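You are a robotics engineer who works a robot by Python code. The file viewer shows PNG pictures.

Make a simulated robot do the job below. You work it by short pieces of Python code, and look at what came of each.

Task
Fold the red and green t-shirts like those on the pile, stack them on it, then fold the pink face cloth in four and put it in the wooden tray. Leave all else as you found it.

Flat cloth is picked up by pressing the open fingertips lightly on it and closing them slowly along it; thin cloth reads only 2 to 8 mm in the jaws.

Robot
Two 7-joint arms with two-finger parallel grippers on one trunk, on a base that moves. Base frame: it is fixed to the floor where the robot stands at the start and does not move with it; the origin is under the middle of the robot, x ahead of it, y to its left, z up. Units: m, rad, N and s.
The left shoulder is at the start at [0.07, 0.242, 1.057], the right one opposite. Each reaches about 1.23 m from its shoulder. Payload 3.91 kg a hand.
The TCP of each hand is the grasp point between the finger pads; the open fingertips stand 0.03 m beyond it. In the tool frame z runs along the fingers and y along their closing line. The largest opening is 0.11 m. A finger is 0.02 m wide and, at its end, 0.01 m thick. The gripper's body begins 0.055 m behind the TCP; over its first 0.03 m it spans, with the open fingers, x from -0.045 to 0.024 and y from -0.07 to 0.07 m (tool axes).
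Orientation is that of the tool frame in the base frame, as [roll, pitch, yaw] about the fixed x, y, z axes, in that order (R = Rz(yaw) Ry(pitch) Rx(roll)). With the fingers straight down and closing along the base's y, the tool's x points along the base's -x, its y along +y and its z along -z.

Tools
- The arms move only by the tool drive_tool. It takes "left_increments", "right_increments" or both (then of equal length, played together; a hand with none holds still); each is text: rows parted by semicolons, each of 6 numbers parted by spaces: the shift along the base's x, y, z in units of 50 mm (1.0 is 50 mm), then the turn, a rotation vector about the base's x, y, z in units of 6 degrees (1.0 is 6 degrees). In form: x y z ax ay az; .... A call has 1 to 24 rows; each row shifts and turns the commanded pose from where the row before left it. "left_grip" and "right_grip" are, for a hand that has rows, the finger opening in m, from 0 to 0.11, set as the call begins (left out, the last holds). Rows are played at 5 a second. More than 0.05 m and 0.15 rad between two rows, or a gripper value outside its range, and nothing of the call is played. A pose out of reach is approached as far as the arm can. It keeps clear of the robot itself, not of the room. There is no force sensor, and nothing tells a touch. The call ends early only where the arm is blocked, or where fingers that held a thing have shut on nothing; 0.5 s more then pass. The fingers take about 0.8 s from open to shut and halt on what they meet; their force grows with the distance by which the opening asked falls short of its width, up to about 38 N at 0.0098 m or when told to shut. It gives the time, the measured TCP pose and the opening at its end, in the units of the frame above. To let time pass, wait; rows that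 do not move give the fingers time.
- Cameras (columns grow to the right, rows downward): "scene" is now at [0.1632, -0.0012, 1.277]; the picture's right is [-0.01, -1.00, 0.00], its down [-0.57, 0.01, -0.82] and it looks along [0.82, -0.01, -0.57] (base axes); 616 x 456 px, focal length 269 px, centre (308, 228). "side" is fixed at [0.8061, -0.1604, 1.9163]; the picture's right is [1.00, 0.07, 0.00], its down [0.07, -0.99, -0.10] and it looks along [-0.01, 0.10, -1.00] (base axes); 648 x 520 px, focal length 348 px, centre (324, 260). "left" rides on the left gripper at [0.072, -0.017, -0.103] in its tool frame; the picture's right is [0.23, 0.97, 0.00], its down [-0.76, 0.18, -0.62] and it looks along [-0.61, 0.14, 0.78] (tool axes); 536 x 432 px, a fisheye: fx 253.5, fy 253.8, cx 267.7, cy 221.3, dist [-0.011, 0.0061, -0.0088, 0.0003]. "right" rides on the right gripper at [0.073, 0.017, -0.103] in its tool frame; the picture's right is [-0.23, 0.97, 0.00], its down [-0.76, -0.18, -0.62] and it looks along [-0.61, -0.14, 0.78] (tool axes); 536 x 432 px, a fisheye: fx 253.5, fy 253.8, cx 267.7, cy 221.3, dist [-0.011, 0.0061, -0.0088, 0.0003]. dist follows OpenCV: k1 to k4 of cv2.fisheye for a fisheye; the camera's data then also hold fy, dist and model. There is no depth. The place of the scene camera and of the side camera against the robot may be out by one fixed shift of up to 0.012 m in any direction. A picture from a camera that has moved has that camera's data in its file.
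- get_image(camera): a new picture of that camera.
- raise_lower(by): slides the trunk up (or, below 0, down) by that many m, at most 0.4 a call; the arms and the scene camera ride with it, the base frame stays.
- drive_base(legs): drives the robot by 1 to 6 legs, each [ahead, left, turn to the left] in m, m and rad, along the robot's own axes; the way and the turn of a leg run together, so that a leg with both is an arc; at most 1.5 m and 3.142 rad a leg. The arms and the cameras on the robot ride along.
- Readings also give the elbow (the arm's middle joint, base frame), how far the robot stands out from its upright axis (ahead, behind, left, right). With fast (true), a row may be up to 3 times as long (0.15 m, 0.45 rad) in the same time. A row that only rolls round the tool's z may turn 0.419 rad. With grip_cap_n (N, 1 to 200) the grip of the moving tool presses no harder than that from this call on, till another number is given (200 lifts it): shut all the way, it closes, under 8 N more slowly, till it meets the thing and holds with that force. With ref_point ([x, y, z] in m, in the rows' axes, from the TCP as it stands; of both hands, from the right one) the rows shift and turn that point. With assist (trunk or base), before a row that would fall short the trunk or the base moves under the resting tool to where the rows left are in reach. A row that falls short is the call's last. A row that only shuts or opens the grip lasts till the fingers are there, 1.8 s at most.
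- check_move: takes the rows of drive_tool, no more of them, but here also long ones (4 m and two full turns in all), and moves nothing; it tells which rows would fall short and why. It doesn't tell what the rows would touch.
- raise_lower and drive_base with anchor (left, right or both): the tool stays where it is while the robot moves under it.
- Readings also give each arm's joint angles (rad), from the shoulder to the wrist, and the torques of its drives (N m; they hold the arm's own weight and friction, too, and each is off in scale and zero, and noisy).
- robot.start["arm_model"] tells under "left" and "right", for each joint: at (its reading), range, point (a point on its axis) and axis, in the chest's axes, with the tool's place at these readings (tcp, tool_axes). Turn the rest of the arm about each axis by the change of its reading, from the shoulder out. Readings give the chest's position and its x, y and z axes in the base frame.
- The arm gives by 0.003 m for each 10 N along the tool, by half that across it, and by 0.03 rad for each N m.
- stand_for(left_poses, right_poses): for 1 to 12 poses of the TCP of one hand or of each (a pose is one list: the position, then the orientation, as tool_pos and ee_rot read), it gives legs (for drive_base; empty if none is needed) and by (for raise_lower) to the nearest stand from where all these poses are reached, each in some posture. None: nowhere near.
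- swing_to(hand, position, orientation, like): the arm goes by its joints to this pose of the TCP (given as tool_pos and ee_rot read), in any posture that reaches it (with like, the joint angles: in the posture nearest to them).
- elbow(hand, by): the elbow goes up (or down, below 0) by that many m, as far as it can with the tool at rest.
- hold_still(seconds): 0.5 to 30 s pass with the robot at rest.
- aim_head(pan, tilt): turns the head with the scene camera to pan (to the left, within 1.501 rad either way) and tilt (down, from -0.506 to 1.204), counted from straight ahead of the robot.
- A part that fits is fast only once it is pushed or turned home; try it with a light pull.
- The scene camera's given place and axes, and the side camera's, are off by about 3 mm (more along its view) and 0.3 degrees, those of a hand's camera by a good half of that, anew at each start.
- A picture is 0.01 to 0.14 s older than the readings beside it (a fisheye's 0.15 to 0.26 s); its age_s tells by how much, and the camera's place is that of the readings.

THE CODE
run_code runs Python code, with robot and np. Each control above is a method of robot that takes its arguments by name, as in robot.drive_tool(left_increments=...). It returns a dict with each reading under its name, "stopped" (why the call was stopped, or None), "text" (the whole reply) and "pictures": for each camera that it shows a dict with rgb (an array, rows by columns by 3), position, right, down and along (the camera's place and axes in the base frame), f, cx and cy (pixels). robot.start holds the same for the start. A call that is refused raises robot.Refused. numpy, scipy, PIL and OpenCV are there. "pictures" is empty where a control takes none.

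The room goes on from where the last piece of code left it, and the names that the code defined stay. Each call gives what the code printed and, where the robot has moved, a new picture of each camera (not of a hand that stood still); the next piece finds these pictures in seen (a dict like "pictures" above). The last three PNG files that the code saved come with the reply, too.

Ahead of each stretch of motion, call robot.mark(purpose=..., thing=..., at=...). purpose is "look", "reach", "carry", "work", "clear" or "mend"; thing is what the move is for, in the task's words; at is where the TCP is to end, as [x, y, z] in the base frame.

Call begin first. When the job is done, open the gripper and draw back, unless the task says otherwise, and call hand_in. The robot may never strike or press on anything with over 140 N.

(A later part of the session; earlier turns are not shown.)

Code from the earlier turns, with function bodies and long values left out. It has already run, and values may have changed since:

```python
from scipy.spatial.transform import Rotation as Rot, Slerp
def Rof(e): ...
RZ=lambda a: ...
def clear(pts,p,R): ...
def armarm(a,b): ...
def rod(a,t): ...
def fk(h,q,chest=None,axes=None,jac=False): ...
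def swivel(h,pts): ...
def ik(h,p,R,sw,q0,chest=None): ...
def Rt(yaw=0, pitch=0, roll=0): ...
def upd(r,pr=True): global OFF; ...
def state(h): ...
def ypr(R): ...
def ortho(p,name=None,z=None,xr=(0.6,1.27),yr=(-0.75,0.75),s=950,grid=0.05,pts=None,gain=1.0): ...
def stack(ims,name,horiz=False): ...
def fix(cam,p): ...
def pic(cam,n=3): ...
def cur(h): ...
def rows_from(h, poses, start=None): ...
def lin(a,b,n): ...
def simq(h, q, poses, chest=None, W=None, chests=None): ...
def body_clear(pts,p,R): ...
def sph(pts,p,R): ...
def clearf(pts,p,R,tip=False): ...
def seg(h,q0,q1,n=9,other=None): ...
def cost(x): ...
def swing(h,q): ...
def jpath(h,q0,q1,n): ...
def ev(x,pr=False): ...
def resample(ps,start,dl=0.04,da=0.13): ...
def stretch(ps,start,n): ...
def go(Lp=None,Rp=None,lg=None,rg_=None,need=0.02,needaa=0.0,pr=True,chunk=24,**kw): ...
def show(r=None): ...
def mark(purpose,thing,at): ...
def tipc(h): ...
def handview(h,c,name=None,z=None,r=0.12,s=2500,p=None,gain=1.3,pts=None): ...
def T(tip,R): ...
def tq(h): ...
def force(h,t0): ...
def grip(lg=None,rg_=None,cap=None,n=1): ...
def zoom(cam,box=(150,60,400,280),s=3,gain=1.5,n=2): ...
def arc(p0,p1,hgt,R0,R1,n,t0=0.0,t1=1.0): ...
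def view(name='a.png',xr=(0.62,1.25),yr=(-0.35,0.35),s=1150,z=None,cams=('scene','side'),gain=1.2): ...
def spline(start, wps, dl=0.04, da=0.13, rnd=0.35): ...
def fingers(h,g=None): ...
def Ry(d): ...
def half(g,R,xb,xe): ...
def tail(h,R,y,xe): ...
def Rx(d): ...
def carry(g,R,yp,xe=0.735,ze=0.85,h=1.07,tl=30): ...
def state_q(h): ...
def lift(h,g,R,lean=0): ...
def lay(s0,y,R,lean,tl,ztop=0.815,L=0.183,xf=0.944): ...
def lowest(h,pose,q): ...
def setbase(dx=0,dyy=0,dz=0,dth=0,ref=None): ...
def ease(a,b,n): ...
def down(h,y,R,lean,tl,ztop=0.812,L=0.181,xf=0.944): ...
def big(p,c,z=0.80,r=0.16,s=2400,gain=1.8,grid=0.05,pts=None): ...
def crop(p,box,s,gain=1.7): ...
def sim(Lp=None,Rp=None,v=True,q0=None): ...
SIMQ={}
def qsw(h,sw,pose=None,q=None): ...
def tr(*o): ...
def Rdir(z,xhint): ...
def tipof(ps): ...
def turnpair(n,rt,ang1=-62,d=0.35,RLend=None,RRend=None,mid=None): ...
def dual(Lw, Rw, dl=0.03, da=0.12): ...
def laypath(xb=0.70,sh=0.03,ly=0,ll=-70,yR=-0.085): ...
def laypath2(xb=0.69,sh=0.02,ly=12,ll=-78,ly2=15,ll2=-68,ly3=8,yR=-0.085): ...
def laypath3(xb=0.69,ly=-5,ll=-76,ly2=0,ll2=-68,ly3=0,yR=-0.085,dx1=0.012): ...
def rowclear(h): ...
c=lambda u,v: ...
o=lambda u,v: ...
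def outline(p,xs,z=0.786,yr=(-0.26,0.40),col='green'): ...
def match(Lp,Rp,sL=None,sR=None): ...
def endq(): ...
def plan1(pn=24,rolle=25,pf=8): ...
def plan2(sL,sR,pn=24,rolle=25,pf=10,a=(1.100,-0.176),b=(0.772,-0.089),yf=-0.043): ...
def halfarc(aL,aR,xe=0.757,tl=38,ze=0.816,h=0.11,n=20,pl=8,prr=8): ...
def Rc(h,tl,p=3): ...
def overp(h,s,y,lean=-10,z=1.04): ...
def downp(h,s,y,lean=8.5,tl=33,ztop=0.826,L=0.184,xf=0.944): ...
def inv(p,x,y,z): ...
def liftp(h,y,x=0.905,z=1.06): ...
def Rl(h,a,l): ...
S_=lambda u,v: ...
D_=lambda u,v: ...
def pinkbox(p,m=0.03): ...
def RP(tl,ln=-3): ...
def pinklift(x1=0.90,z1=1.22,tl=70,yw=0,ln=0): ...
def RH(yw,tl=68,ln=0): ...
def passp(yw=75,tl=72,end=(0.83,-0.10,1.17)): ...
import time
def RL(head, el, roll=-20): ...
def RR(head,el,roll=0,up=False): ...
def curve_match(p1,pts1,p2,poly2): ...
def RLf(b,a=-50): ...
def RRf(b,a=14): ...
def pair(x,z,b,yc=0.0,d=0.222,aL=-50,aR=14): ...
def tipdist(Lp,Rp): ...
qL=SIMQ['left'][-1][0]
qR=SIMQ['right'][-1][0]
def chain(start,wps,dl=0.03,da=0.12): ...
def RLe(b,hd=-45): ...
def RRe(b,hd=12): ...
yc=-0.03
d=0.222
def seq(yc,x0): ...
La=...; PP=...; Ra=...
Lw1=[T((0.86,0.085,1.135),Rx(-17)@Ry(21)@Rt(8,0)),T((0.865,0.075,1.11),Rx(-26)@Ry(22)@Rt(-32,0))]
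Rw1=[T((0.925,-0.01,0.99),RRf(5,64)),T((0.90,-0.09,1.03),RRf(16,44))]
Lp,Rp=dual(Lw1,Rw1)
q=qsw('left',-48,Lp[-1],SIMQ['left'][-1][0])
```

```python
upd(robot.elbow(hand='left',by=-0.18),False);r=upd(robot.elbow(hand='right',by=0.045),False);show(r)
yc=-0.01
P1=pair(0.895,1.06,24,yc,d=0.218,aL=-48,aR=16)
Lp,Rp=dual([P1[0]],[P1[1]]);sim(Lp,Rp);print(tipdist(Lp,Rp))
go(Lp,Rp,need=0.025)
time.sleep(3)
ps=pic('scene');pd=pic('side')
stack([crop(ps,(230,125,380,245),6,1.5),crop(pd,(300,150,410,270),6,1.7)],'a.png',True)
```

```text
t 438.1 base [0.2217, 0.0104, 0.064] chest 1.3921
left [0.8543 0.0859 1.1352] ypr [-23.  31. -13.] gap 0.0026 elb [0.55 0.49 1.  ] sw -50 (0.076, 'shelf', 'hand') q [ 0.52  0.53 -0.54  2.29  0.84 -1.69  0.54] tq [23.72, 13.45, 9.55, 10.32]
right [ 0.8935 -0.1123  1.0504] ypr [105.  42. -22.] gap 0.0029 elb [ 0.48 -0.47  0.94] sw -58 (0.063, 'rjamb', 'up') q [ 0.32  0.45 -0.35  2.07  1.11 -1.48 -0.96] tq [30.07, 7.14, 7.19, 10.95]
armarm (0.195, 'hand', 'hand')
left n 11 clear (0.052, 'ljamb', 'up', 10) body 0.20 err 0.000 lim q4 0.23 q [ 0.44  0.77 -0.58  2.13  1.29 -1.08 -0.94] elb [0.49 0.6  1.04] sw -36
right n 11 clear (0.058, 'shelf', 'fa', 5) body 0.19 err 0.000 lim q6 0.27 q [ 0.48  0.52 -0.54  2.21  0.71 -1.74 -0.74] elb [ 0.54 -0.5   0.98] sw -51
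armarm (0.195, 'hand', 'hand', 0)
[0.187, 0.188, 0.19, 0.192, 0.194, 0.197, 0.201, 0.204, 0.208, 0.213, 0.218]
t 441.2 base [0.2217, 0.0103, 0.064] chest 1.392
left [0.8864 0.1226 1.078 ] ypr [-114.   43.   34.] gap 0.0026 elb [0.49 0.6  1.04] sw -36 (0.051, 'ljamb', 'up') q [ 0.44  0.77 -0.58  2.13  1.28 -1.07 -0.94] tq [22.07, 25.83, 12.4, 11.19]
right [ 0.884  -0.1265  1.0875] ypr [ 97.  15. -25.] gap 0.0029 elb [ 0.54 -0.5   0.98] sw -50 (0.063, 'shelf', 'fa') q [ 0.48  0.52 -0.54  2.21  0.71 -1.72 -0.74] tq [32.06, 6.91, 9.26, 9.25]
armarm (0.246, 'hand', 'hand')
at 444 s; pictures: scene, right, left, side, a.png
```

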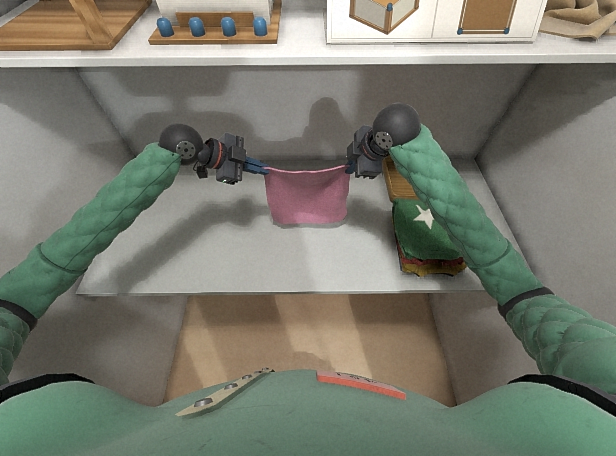

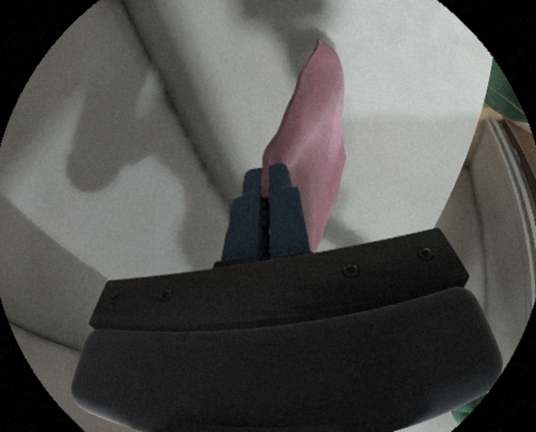

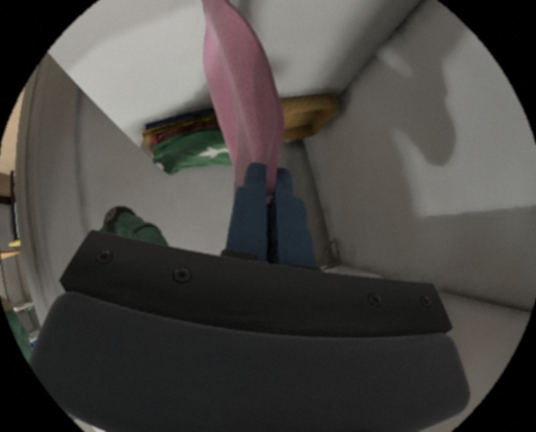

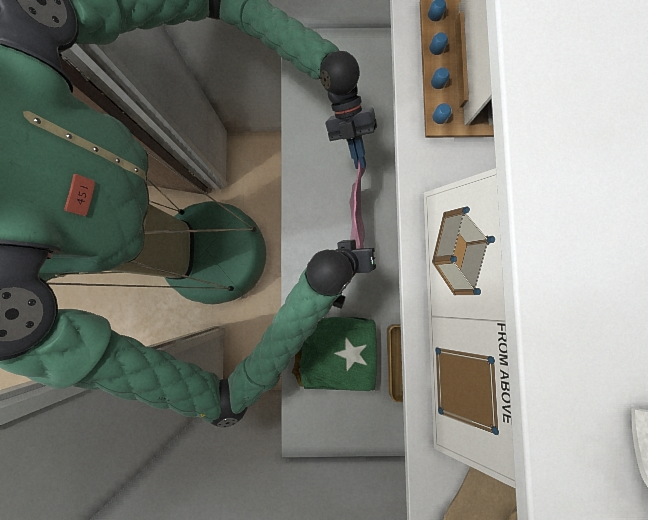

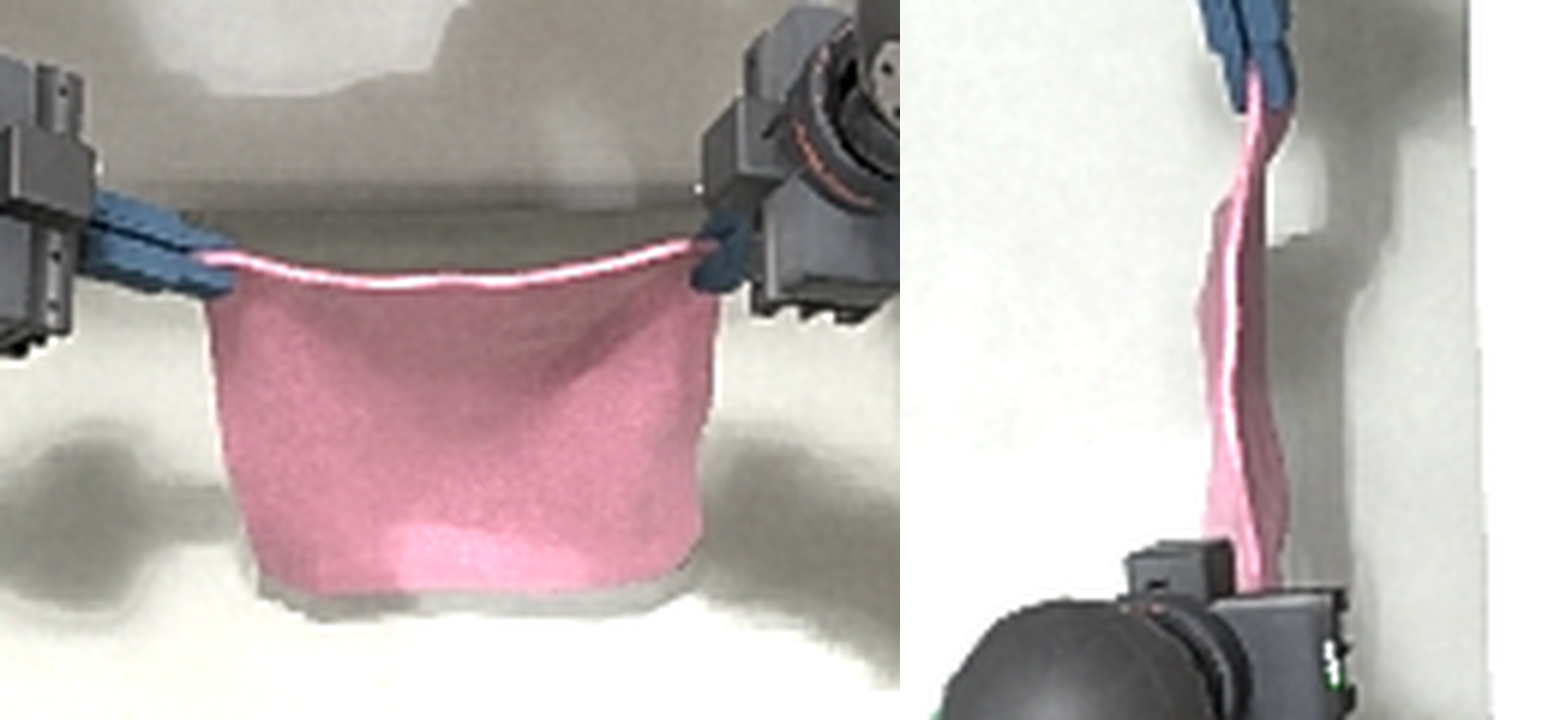

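```python
pr_=pic('right');pl=pic('left')
print('lower right',tr((ps,230+695/6-.5,125+555/6-.5),(pr_,318.5,39.5)))
for u,v in[(265,585),(480,592),(650,580)]:
    for z in(0.80,0.81,0.82): print(u,v,z,inv(ps,230+u/6-.5,125+v/6-.5,z).round(3) if 1 else 0)
stack([crop(pr_,(230,20,390,220),4,1.8),crop(pl,(170,0,330,200),4,1.6)],'a.png',True)
```

```text
lower right (array([ 0.907, -0.138,  0.823]), [0.0045, 0.0045])
265 585 0.8 [ -87.576 -176.778]
265 585 0.81 [ -87.597 -176.81 ]
265 585 0.82 [ -87.619 -176.842]
480 592 0.8 [ -43.718 -177.002]
480 592 0.81 [ -43.736 -177.03 ]
480 592 0.82 [ -43.753 -177.059]
650 580 0.8 [ -11.401 -177.139]
650 580 0.81 [ -11.415 -177.165]
650 580 0.82 [ -11.43  -177.191]
at 444 s; pictures: a.png
```

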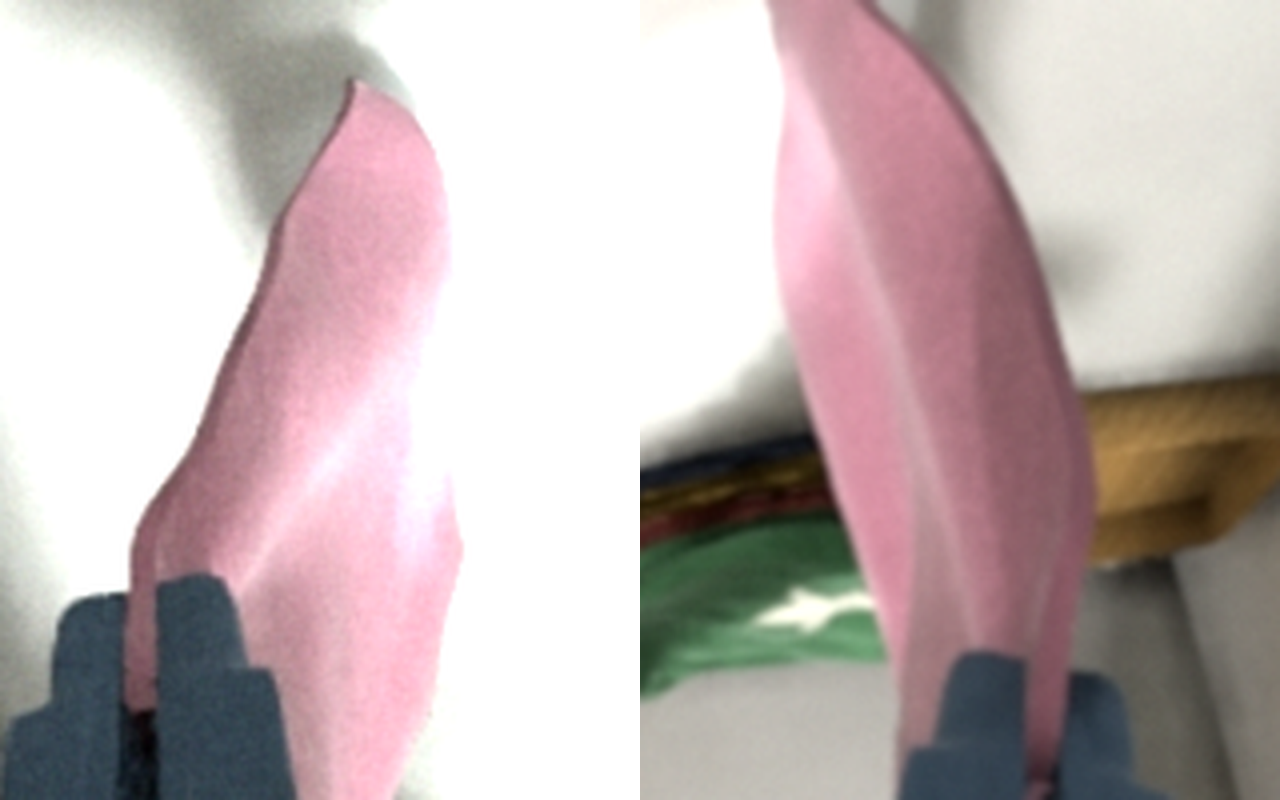

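```python
d=0.224
PP=[pair(0.905,1.025,24,yc,d,-47,16),pair(0.96,0.997,23,yc,d,-45,16),pair(1.02,0.95,21,yc,d,-42,15),pair(1.07,0.895,20,yc,d,-40,14)]
Lp,Rp=dual([p[0] for p in PP],[p[1] for p in PP],dl=0.02);sim(Lp,Rp);print(tipdist(Lp,Rp))
mark('work','pink face cloth',Rp[-1][0])
go(Lp,Rp,need=0.025)
time.sleep(1.5)
ps=pic('scene');pd=pic('side')
stack([crop(ps,(230,135,380,255),6,1.3),crop(pd,(320,160,430,280),6,1.4)],'a.png',True)
stack([ortho(ps,xr=(0.84,1.14),yr=(-0.2,0.2),s=2000,grid=0.02,z=0.785,gain=1.2),ortho(pd,xr=(0.84,1.14),yr=(-0.2,0.2),s=2000,grid=0.02,z=0.785,gain=1.2)],'b.png',True)
```

```text
left n 13 clear (0.052, 'ljamb', 'up', 0) body 0.20 err 0.000 lim q4 0.41 q [ 0.6   0.56 -0.72  1.57  1.23 -1.08 -1.19] elb [0.58 0.5  1.02] sw -39
right n 13 clear (0.059, 'shelf', 'fa', 3) body 0.17 err 0.000 lim q6 0.31 q [ 0.56  0.41 -0.62  1.65  0.66 -1.45 -0.98] elb [ 0.58 -0.44  0.98] sw -50
armarm (0.235, 'hand', 'hand', 12)
[0.221, 0.223, 0.224, 0.224, 0.224, 0.224, 0.224, 0.224, 0.224, 0.224, 0.224, 0.224, 0.224]
t 448.0 base [0.2217, 0.0103, 0.064] chest 1.3921
left [1.0622 0.1207 0.9161] ypr [-106.   37.   25.] gap 0.0026 elb [0.58 0.5  1.02] sw -39 (0.084, 'ljamb', 'up') q [ 0.6   0.56 -0.72  1.57  1.24 -1.07 -1.19] tq [30.44, 16.64, 12.84, 13.47]
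right [ 1.0602 -0.1293  0.9217] ypr [ 95.  13. -21.] gap 0.0029 elb [ 0.58 -0.45  0.98] sw -50 (0.078, 'rjamb', 'sh') q [ 0.56  0.41 -0.63  1.66  0.65 -1.44 -0.98] tq [41.14, 3.28, 9.44, 12.01]
armarm (0.234, 'hand', 'hand')
at 449 s; pictures: scene, right, left, side, a.png, b.png
```

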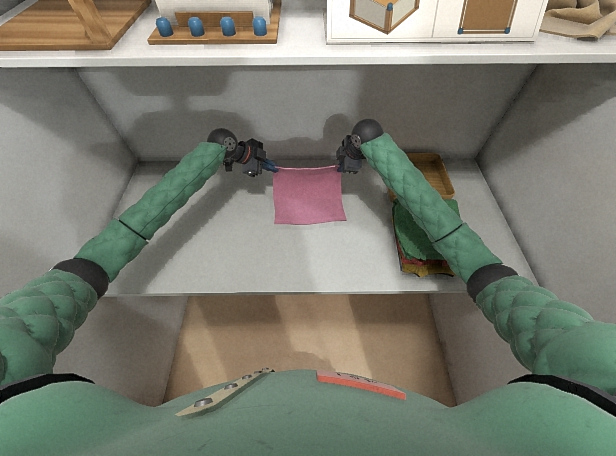

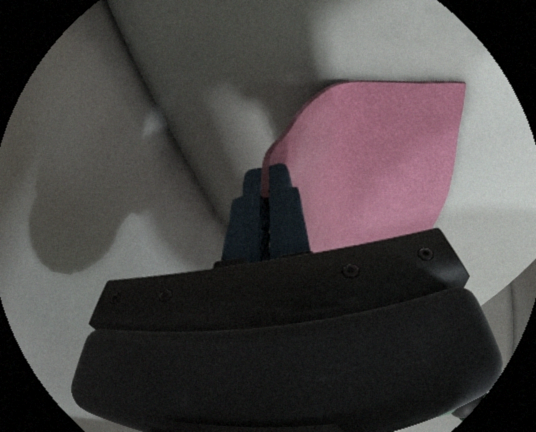

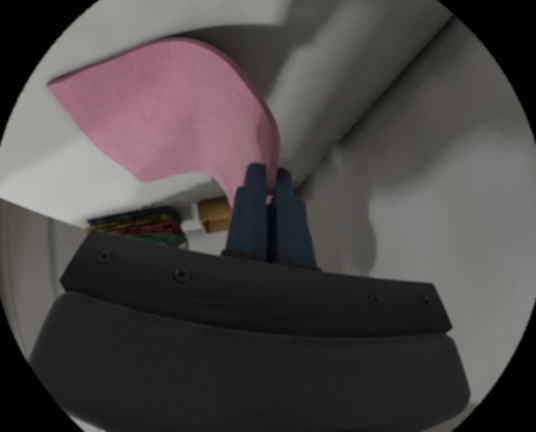

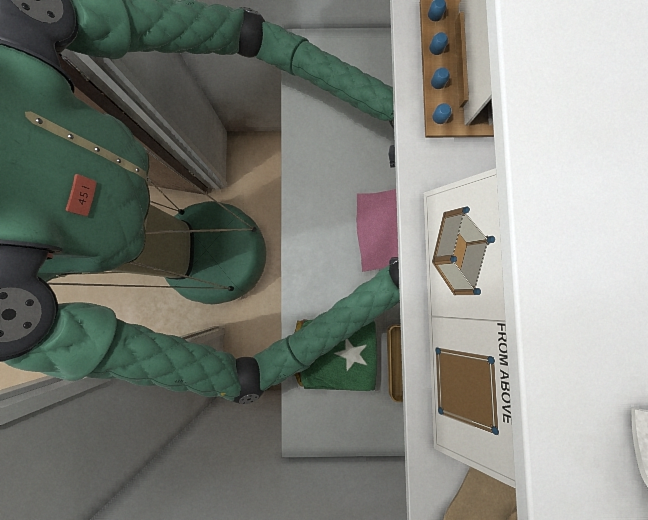

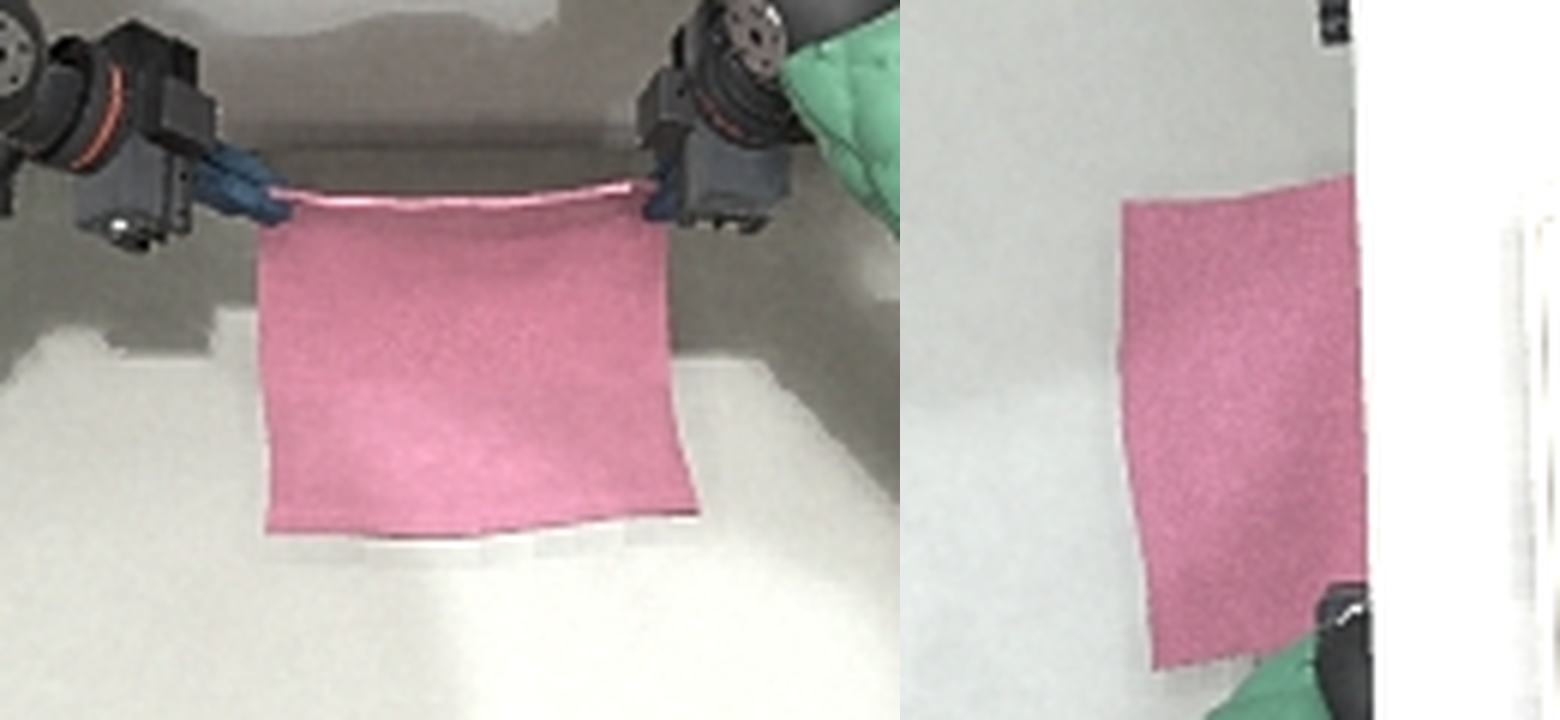

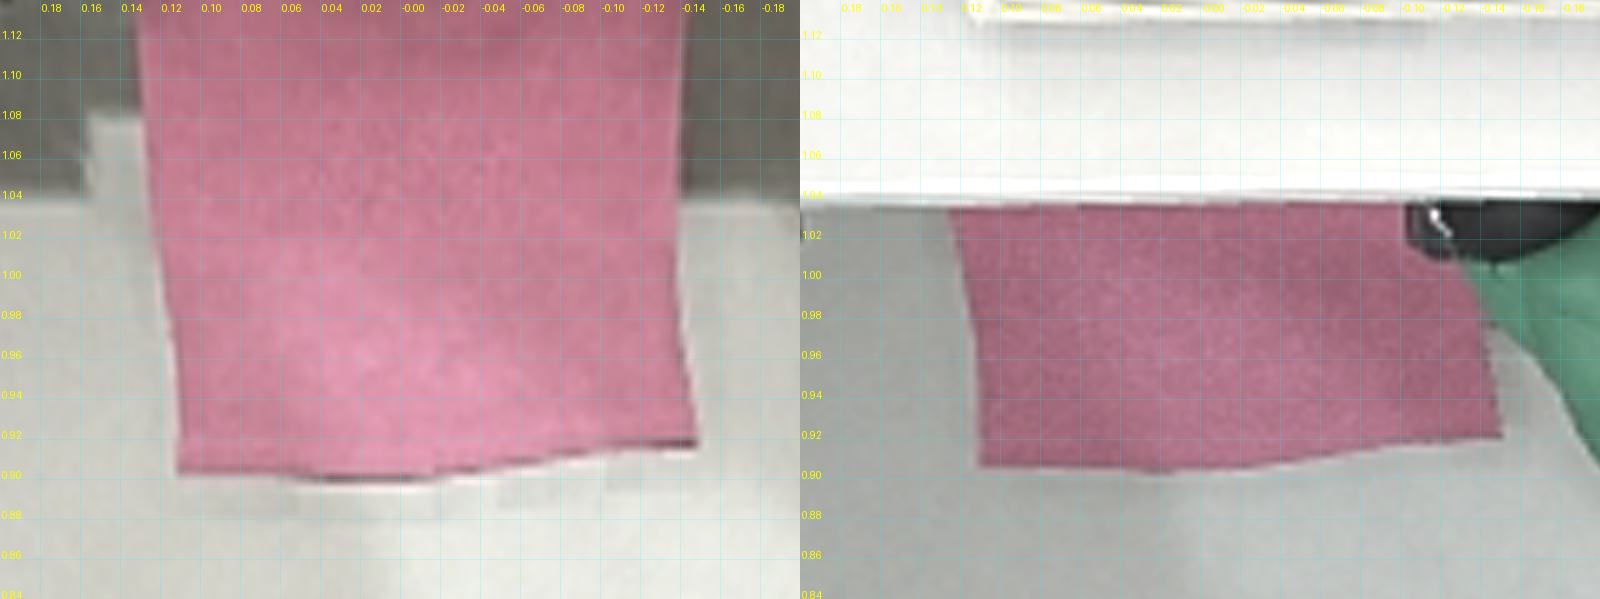

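```python
pl=pic('left');pr_=pic('right')
from scipy.optimize import least_squares
def onplane(p,uv,z):
    r=least_squares(lambda a:inv(p,a[0],a[1],z)-np.array(uv),[0.95,0.0]);return np.r_[r.x,z].round(4)
def intool(h,p,uv):
    P,R=cur(h);r=least_squares(lambda a:inv(p,*(P+R@np.array([a[0],0,a[1]])))-np.array(uv),[0.0,0.01]);return r.x.round(4),np.round(r.fun,1)
print(onplane(pl,(47.5,84.5),0.785),onplane(pr_,(465,82.5),0.785))
stack([crop(pl,(230,140,310,230),9,1.8),crop(pr_,(230,140,310,230),9,1.8)],'a.png',True)
print(intool('left',pl,(267.5,203.5)),intool('right',pr_,(265,196.5)))
print(cur('left')[1].round(2),cur('right')[1].round(2))
```

```text
[0.9103 0.1161 0.785 ] [ 0.9255 -0.1496  0.785 ]
(array([0.0015, 0.0038]), array([ 0., -0.])) (array([0.0067, 0.0013]), array([-0., -0.]))
[[ 0.22  0.94  0.26]
 [ 0.77  0.   -0.64]
 [-0.61  0.34 -0.72]] [[ 0.09 -0.94  0.34]
 [-0.97 -0.    0.24]
 [-0.23 -0.35 -0.91]]
at 449 s; pictures: a.png
```

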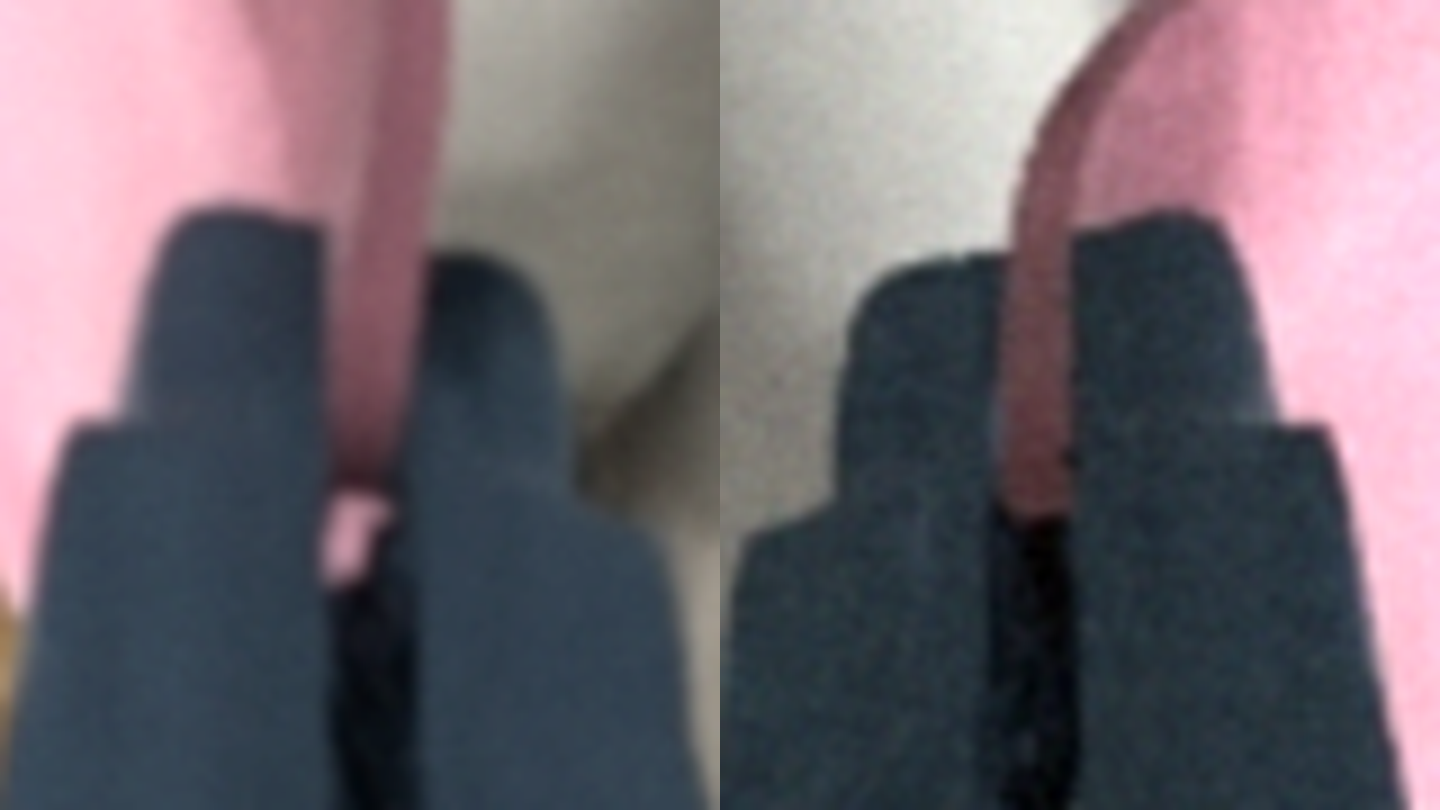

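```python
tL=np.array((0.925,0.092,0.800));tR=np.array((0.947,-0.134,0.800))
RLend=RLe(40,-42);RRend=RRe(40,15)
def sl(a,b,t): return Slerp([0,1],Rot.from_matrix([a,b]))(t).as_matrix()
l0=tipc('left');r0=tipc('right');RL0=cur('left')[1];RR0=cur('right')[1]
Lw=[];Rw=[]
for f,z,t in[(0.28,0.892,0.3),(0.62,0.865,0.65),(0.88,0.828,0.95),(1,0.800,1)]:
    a=l0+(tL-l0)*f;a[2]=z;c=r0+(tR-r0)*f;c[2]=z
    Lw.append(T(a,sl(RL0,RLend,t)));Rw.append(T(c,sl(RR0,RRend,t)))
Lp,Rp=dual(Lw,Rw,dl=0.018);sim(Lp,Rp);print(tipdist(Lp,Rp))
mark('work','pink face cloth',Rp[-1][0])
go(Lp,Rp,need=0.02)
time.sleep(1)
ps=pic('scene');pd=pic('side');pl=pic('left');pr_=pic('right')
stack([ortho(ps,xr=(0.84,1.14),yr=(-0.2,0.2),s=2000,grid=0.02,z=0.787,gain=1.2),ortho(pd,xr=(0.84,1.14),yr=(-0.2,0.2),s=2000,grid=0.02,z=0.787,gain=1.2)],'b.png',True)
stack([crop(pl,(120,40,440,300),2.5,1.5),crop(pr_,(120,40,440,300),2.5,1.5)],'a.png',True)
```

```text
left n 11 clear (0.037, 'table', 'hand', 10) body 0.21 err 0.000 lim q4 0.62 q [ 0.41  0.7  -0.92  1.89  0.6  -0.89 -1.36] elb [0.48 0.56 1.  ] sw -31
right n 11 clear (0.037, 'pile', 'fa', 10) body 0.18 err 0.000 lim q6 0.58 q [ 0.27  0.56 -0.74  1.9   0.22 -1.11 -0.96] elb [ 0.44 -0.52  0.95] sw -44
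armarm (0.173, 'hand', 'hand', 10)
[0.224, 0.224, 0.224, 0.225, 0.225, 0.226, 0.226, 0.226, 0.226, 0.227, 0.227]
t 451.7 base [0.2217, 0.0103, 0.064] chest 1.392
left [0.9105 0.1045 0.823 ] ypr [-132.    0.   40.] gap 0.0026 elb [0.48 0.56 1.  ] sw -31 (0.037, 'table', 'hand') q [ 0.4   0.69 -0.92  1.88  0.6  -0.88 -1.37] tq [20.92, 21.29, 11.55, 13.26]
right [ 0.9285 -0.1383  0.823 ] ypr [105.  -0. -40.] gap 0.0029 elb [ 0.44 -0.51  0.94] sw -45 (0.036, 'pile', 'fa') q [ 0.27  0.55 -0.74  1.89  0.2  -1.1  -0.96] tq [27.21, 7.97, 8.81, 13.33]
armarm (0.172, 'hand', 'hand')
at 452 s; pictures: scene, right, left, side, b.png, a.png
```

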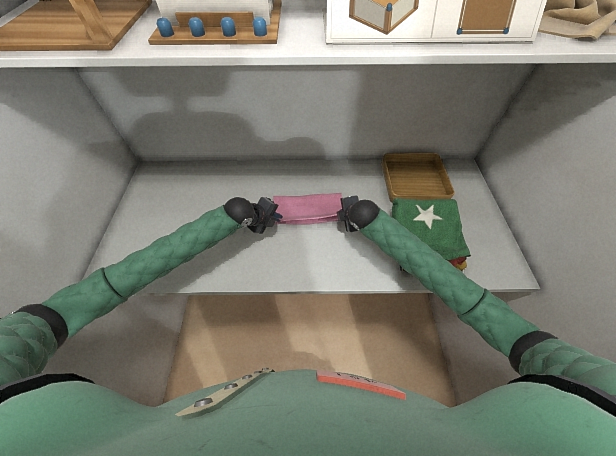

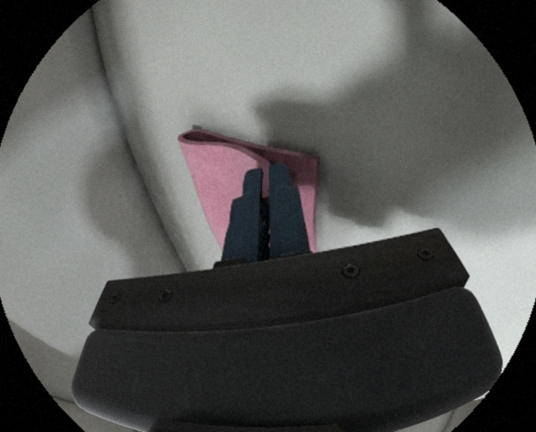

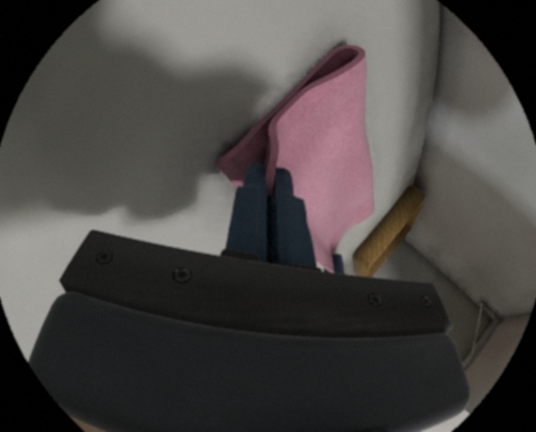

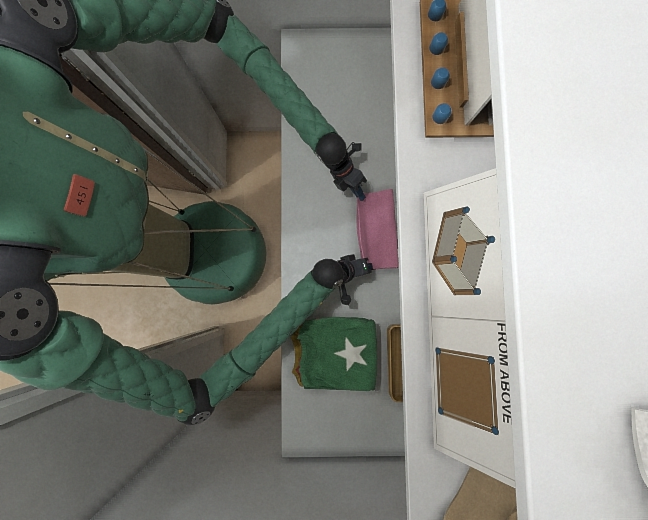

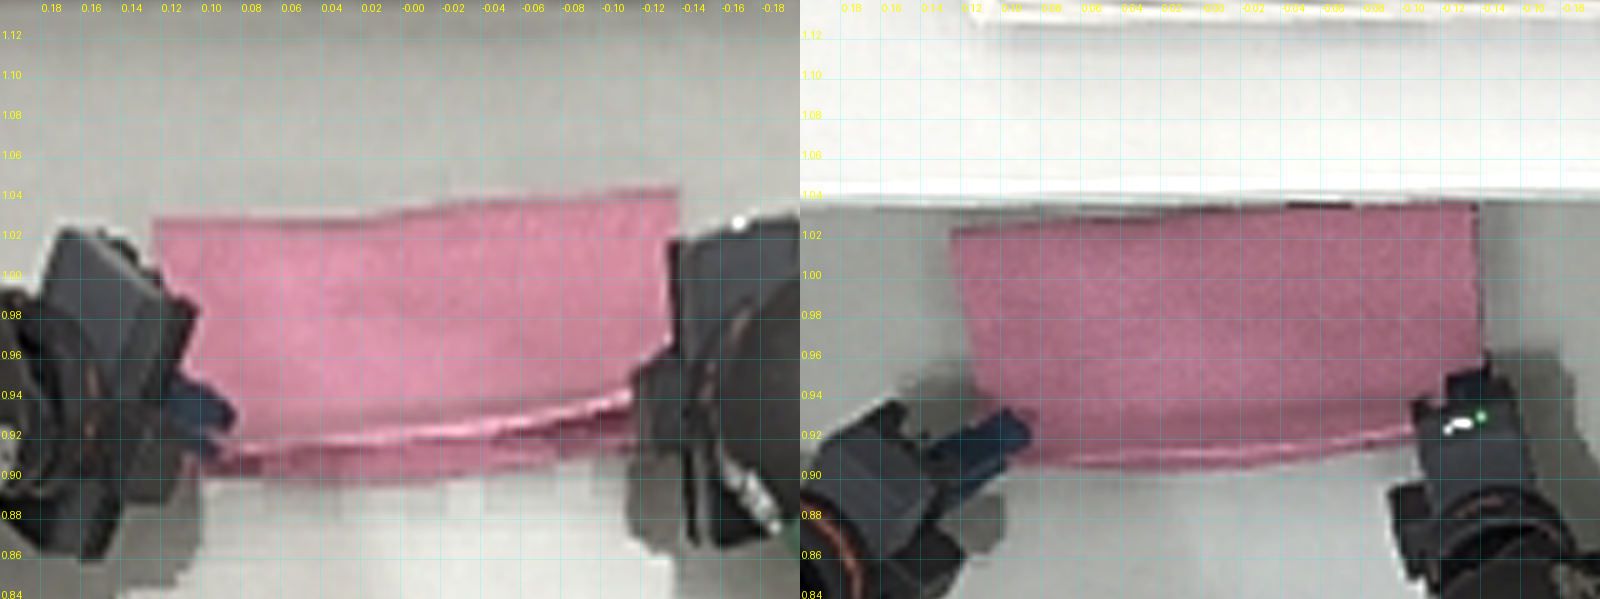

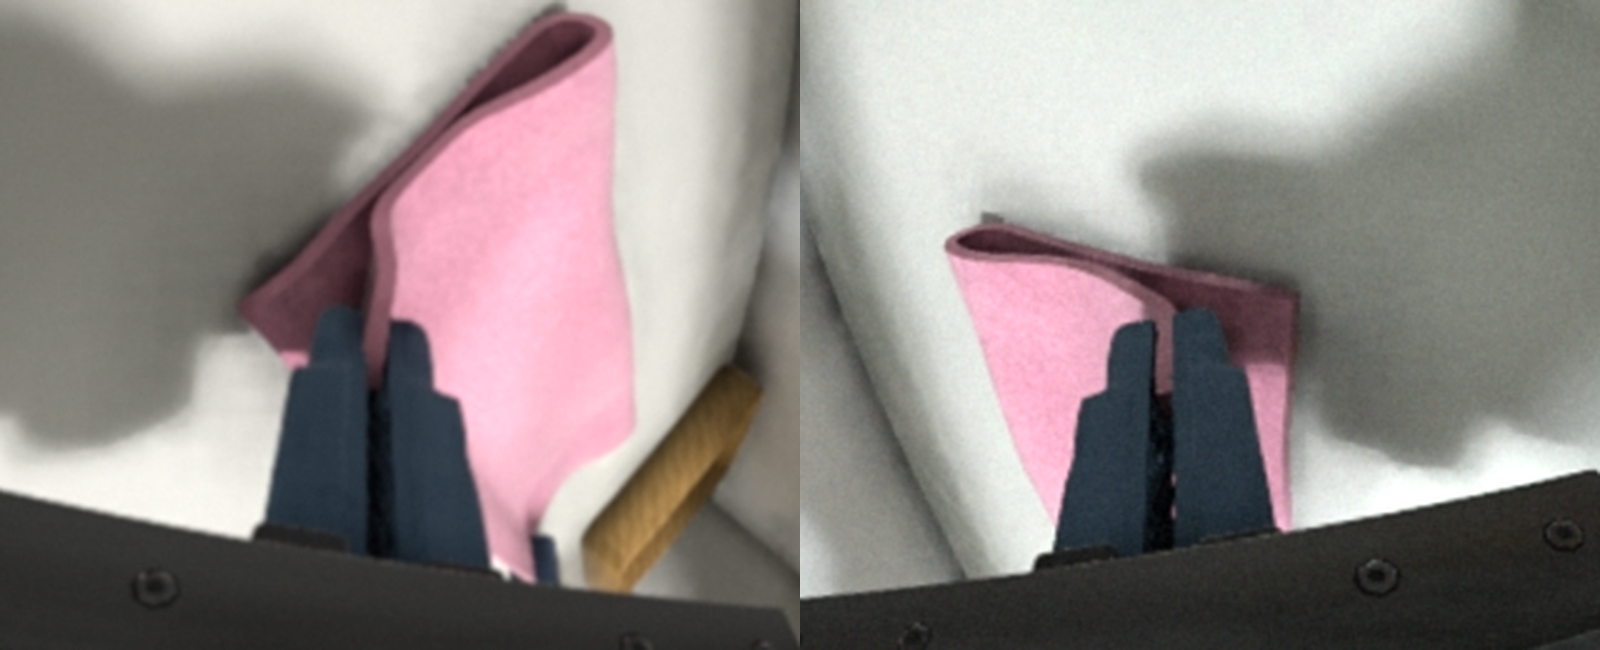

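```python
mark('clear','pink face cloth',cur('right')[0]-0.08*cur('right')[1][:,2])
grip(0.014,0.014)
def back(h,dd,up=0.0,n=3):
    P,R=cur(h);return lin((P,R),(P-dd*R[:,2]+np.array((0,0,up)),R),n)
Lp=back('left',0.04,0,3);Rp=back('right',0.04,0,3)
Lp+=spline(Lp[-1],[T((0.88,0.16,0.88),RLe(36,-42)),T((0.90,0.25,0.93),RLe(30,-42))])
Rp+=spline(Rp[-1],[T((0.90,-0.14,0.87),RZ(np.radians(0))@Ry(32)@Rt(80,0)),T((0.92,-0.13,0.93),Ry(24)@Rt(55,0))])
sim(Lp,Rp)
go(Lp,Rp,need=0.02)
time.sleep(1)
ps=pic('scene');pd=pic('side');pl=pic('left');pr_=pic('right')
stack([ortho(ps,xr=(0.84,1.14),yr=(-0.2,0.2),s=2000,grid=0.02,z=0.789,gain=1.2),ortho(pd,xr=(0.84,1.14),yr=(-0.2,0.2),s=2000,grid=0.02,z=0.789,gain=1.2)],'b.png',True)
stack([ortho(p,xr=(0.84,1.14),yr=(-0.2,0.2),s=2000,grid=0.02,z=0.789,gain=1.3) for p in(pl,pr_)],'a.png',True)
```

```text
t 452.6 gaps 0.0136 0.0139 None
left n 10 clear (-0.023, 'lwall', 'up', 7) body 0.24 err 0.000 lim q4 0.43 q [ 0.5   1.01 -0.82  2.07  0.96 -1.09 -1.44] elb [0.46 0.68 1.13] sw -17
right n 10 clear (0.041, 'rjamb', 'up', 2) body 0.14 err 0.000 lim q6 0.22 q [ 0.29  0.29 -0.47  2.04  0.2  -1.79 -0.4 ] elb [ 0.47 -0.39  0.9 ] sw -65
armarm (0.18, 'hand', 'hand', 0)
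left n 10 clear (-0.023, 'lwall', 'up', 7) body 0.24 err 0.000 lim q4 0.43 q [ 0.5   1.01 -0.82  2.07  0.96 -1.09 -1.44] elb [0.46 0.68 1.13] sw -17
right n 10 clear (0.041, 'rjamb', 'up', 2) body 0.14 err 0.000 lim q6 0.22 q [ 0.29  0.29 -0.47  2.04  0.2  -1.79 -0.4 ] elb [ 0.47 -0.39  0.9 ] sw -65
armarm (0.18, 'hand', 'hand', 0)
Traceback (most recent call last):
  File "code219", line 9, in <module>
    go(Lp,Rp,need=0.02)
    ~~^^^^^^^^^^^^^^^^^
  File "code30", line 25, in go
    if w<need or aa<needaa: sim(Lp,Rp);raise Exception('not clear, nothing moved')
                                       ^^^^^^^^^^^^^^^^^^^^^^^^^^^^^^^^^^^^^^^^^^^
Exception: not clear, nothing moved
at 453 s; pictures: scene, right, left, side
```

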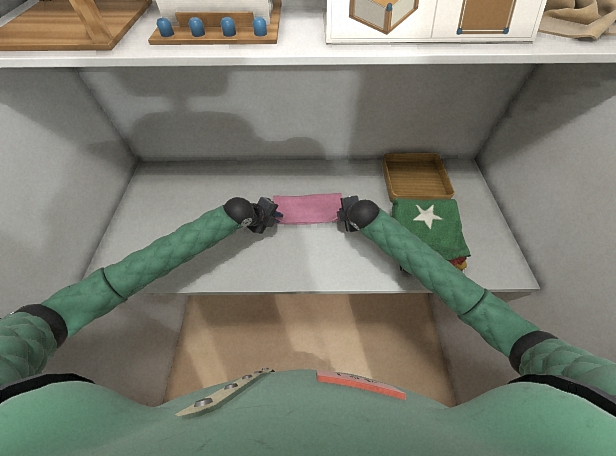

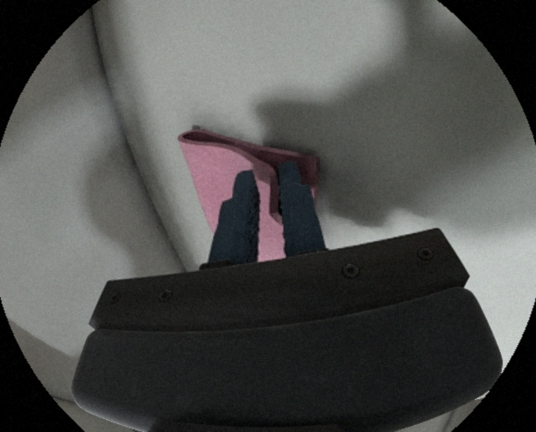

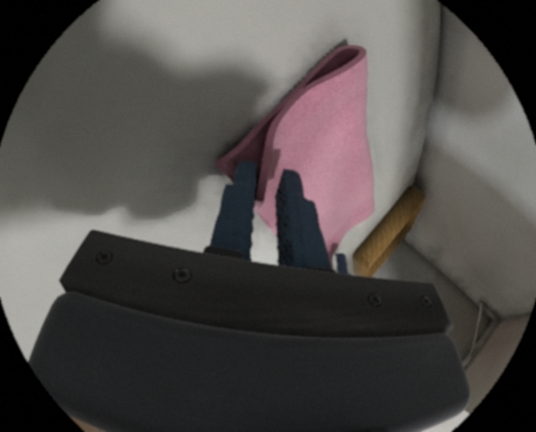

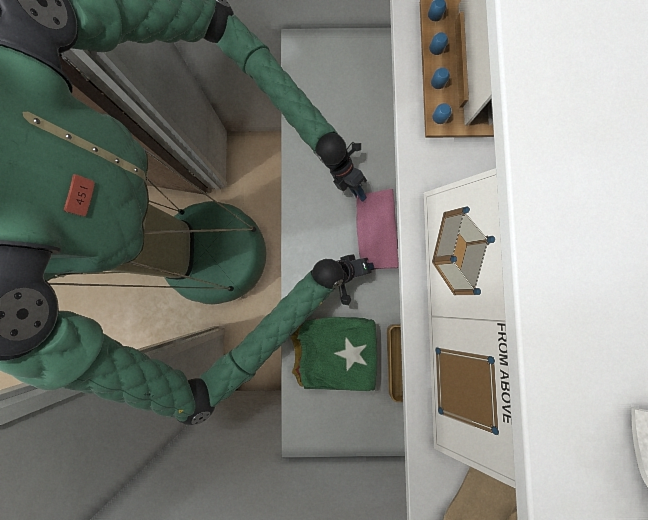

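```python
def RS(tilt,yaw=3,ln=0): return RZ(np.radians(yaw))@Ry(ln)@Rx(tilt)@Rt(0,0)
Rb=back('right',0.04,0,3)
xm=0.975
B_=chain(Rb[-1],[T((0.93,-0.14,0.88),Ry(25)@Rt(60,0)),T((xm,-0.135,0.84),RS(8)),T((xm,-0.135,0.785),RS(12)),T((xm,-0.08,0.87),RS(0)),T((xm-.005,0.0,0.89),RS(-15)),T((xm-.01,0.09,0.80),RS(-35)),T((xm-.01,0.11,0.85),RS(-25)),T((xm,0.0,0.85),RS(8)),T((xm,0.0,0.785),RS(12))])
sim(None,B_);print(rowclear('right'))
C_=chain(Rb[-1],[T((0.93,-0.08,0.88),Ry(25)@Rt(60,0)),T((xm-.01,0.11,0.84),RS(-8)),T((xm-.01,0.11,0.785),RS(-12)),T((xm,0.06,0.87),RS(0)),T((xm-.005,-0.02,0.89),RS(15)),T((xm,-0.11,0.80),RS(35)),T((xm,-0.13,0.85),RS(25)),T((xm,0.0,0.85),RS(-8)),T((xm,0.0,0.785),RS(-12))])
sim(None,C_);print(rowclear('right'))
Lb=back('left',0.04,0,3)
for sw in(-50,-62):
  q=qsw('left',sw)
  for tp,R in[((0.92,0.33,0.95),RLe(25,-10)),((0.95,0.38,0.95),Ry(25)@Rx(10)@Rt(-90,0))]:
    L_=Lb+spline(Lb[-1],[T((0.89,0.16,0.88),RLe(34,-35)),T(tp,R)]);sim(L_,None,q0={'left':q})
for tp,R in[((0.95,0.33,0.93),Ry(20)@Rx(10)@Rt(-90,0)),((1.0,0.36,0.92),Ry(20)@Rx(15)@Rt(-80,0))]:
    L_=Lb+spline(Lb[-1],[T((0.90,0.15,0.87),RLe(30,-30)),T(tp,R)]);sim(L_,None)
```

```text
right n 41 clear (0.044, 'rjamb', 'up', 0) body 0.02 err 0.000 lim q6 0.01 q [ 0.68  0.36 -1.    1.5   0.89 -1.48  0.81] elb [ 0.63 -0.41  1.  ] sw -39
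armarm (-0.034, 'hand', 'cam', 30)
[0.044, 0.047, 0.051, 0.055, 0.06, 0.065, 0.07, 0.07, 0.066, 0.062, 0.06, 0.058, 0.055, 0.054, 0.054, 0.055, 0.058, 0.051, 0.044, 0.057, 0.07, 0.077, 0.054, 0.06, 0.069, 0.077, 0.077, 0.077, 0.077, 0.071, 0.046, 0.077, 0.077, 0.077, 0.077, 0.077, 0.077, 0.077, 0.077, 0.077, 0.065]
right n 40 clear (0.046, 'rjamb', 'up', 0) body -0.05 err 0.011 lim q6 0.01 q [ 0.36 -0.2  -0.33  1.43 -0.27 -1.9   0.25] elb [ 0.51 -0.13  0.91] sw -94
armarm (-0.032, 'hand', 'cam', 17)
[0.046, 0.051, 0.057, 0.064, 0.07, 0.074, 0.077, 0.077, 0.077, 0.077, 0.077, 0.077, 0.077, 0.077, 0.077, 0.077, 0.077, 0.065, 0.077, 0.077, 0.077, 0.077, 0.077, 0.077, 0.077, 0.077, 0.077, 0.077, 0.071, 0.046, 0.051, 0.063, 0.077, 0.077, 0.077, 0.077, 0.077, 0.077, 0.077, 0.065]
  qsw left -50 err 0.000 elb [0.41 0.48 0.93]
left n 10 clear (0.031, 'ljamb', 'up', 7) body 0.19 err 0.000 lim q4 0.42 q [ 0.21  0.71 -0.29  2.07  0.64 -1.55 -1.21] elb [0.41 0.58 0.99] sw -43
armarm (0.179, 'hand', 'hand', 0)
left n 11 clear (0.034, 'ljamb', 'up', 5) body 0.19 err 0.000 lim q6 0.34 q [ 0.26  0.67 -0.3   2.    0.41 -1.67 -1.09] elb [0.44 0.56 0.99] sw -45
armarm (0.179, 'hand', 'hand', 0)
  qsw left -62 err 0.000 elb [0.37 0.42 0.89]
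left n 10 clear (0.033, 'ljamb', 'up', 4) body 0.14 err 0.000 lim q6 0.33 q [ 0.16  0.51 -0.12  2.07  0.52 -1.67 -1.39] elb [0.4  0.5  0.93] sw -57
armarm (0.179, 'hand', 'hand', 0)
left n 11 clear (0.033, 'ljamb', 'up', 4) body 0.14 err 0.000 lim q6 0.27 q [ 0.22  0.49 -0.14  2.    0.27 -1.73 -1.28] elb [0.43 0.48 0.93] sw -58
armarm (0.179, 'hand', 'hand', 0)
left n 11 clear (0.036, 'lwall', 'up', 10) body 0.24 err 0.000 lim q6 0.39 q [ 0.51  0.83 -0.72  1.97  0.59 -1.62 -0.8 ] elb [0.5  0.62 1.07] sw -28
armarm (0.179, 'hand', 'hand', 0)
left n 12 clear (0.048, 'table', 'hand', 0) body 0.24 err 0.000 lim q6 0.36 q [ 0.54  0.77 -0.69  1.84  0.51 -1.64 -0.72] elb [0.52 0.59 1.06] sw -31
armarm (0.179, 'hand', 'hand', 0)
at 453 s; pictures: none, as the robot has not moved
```

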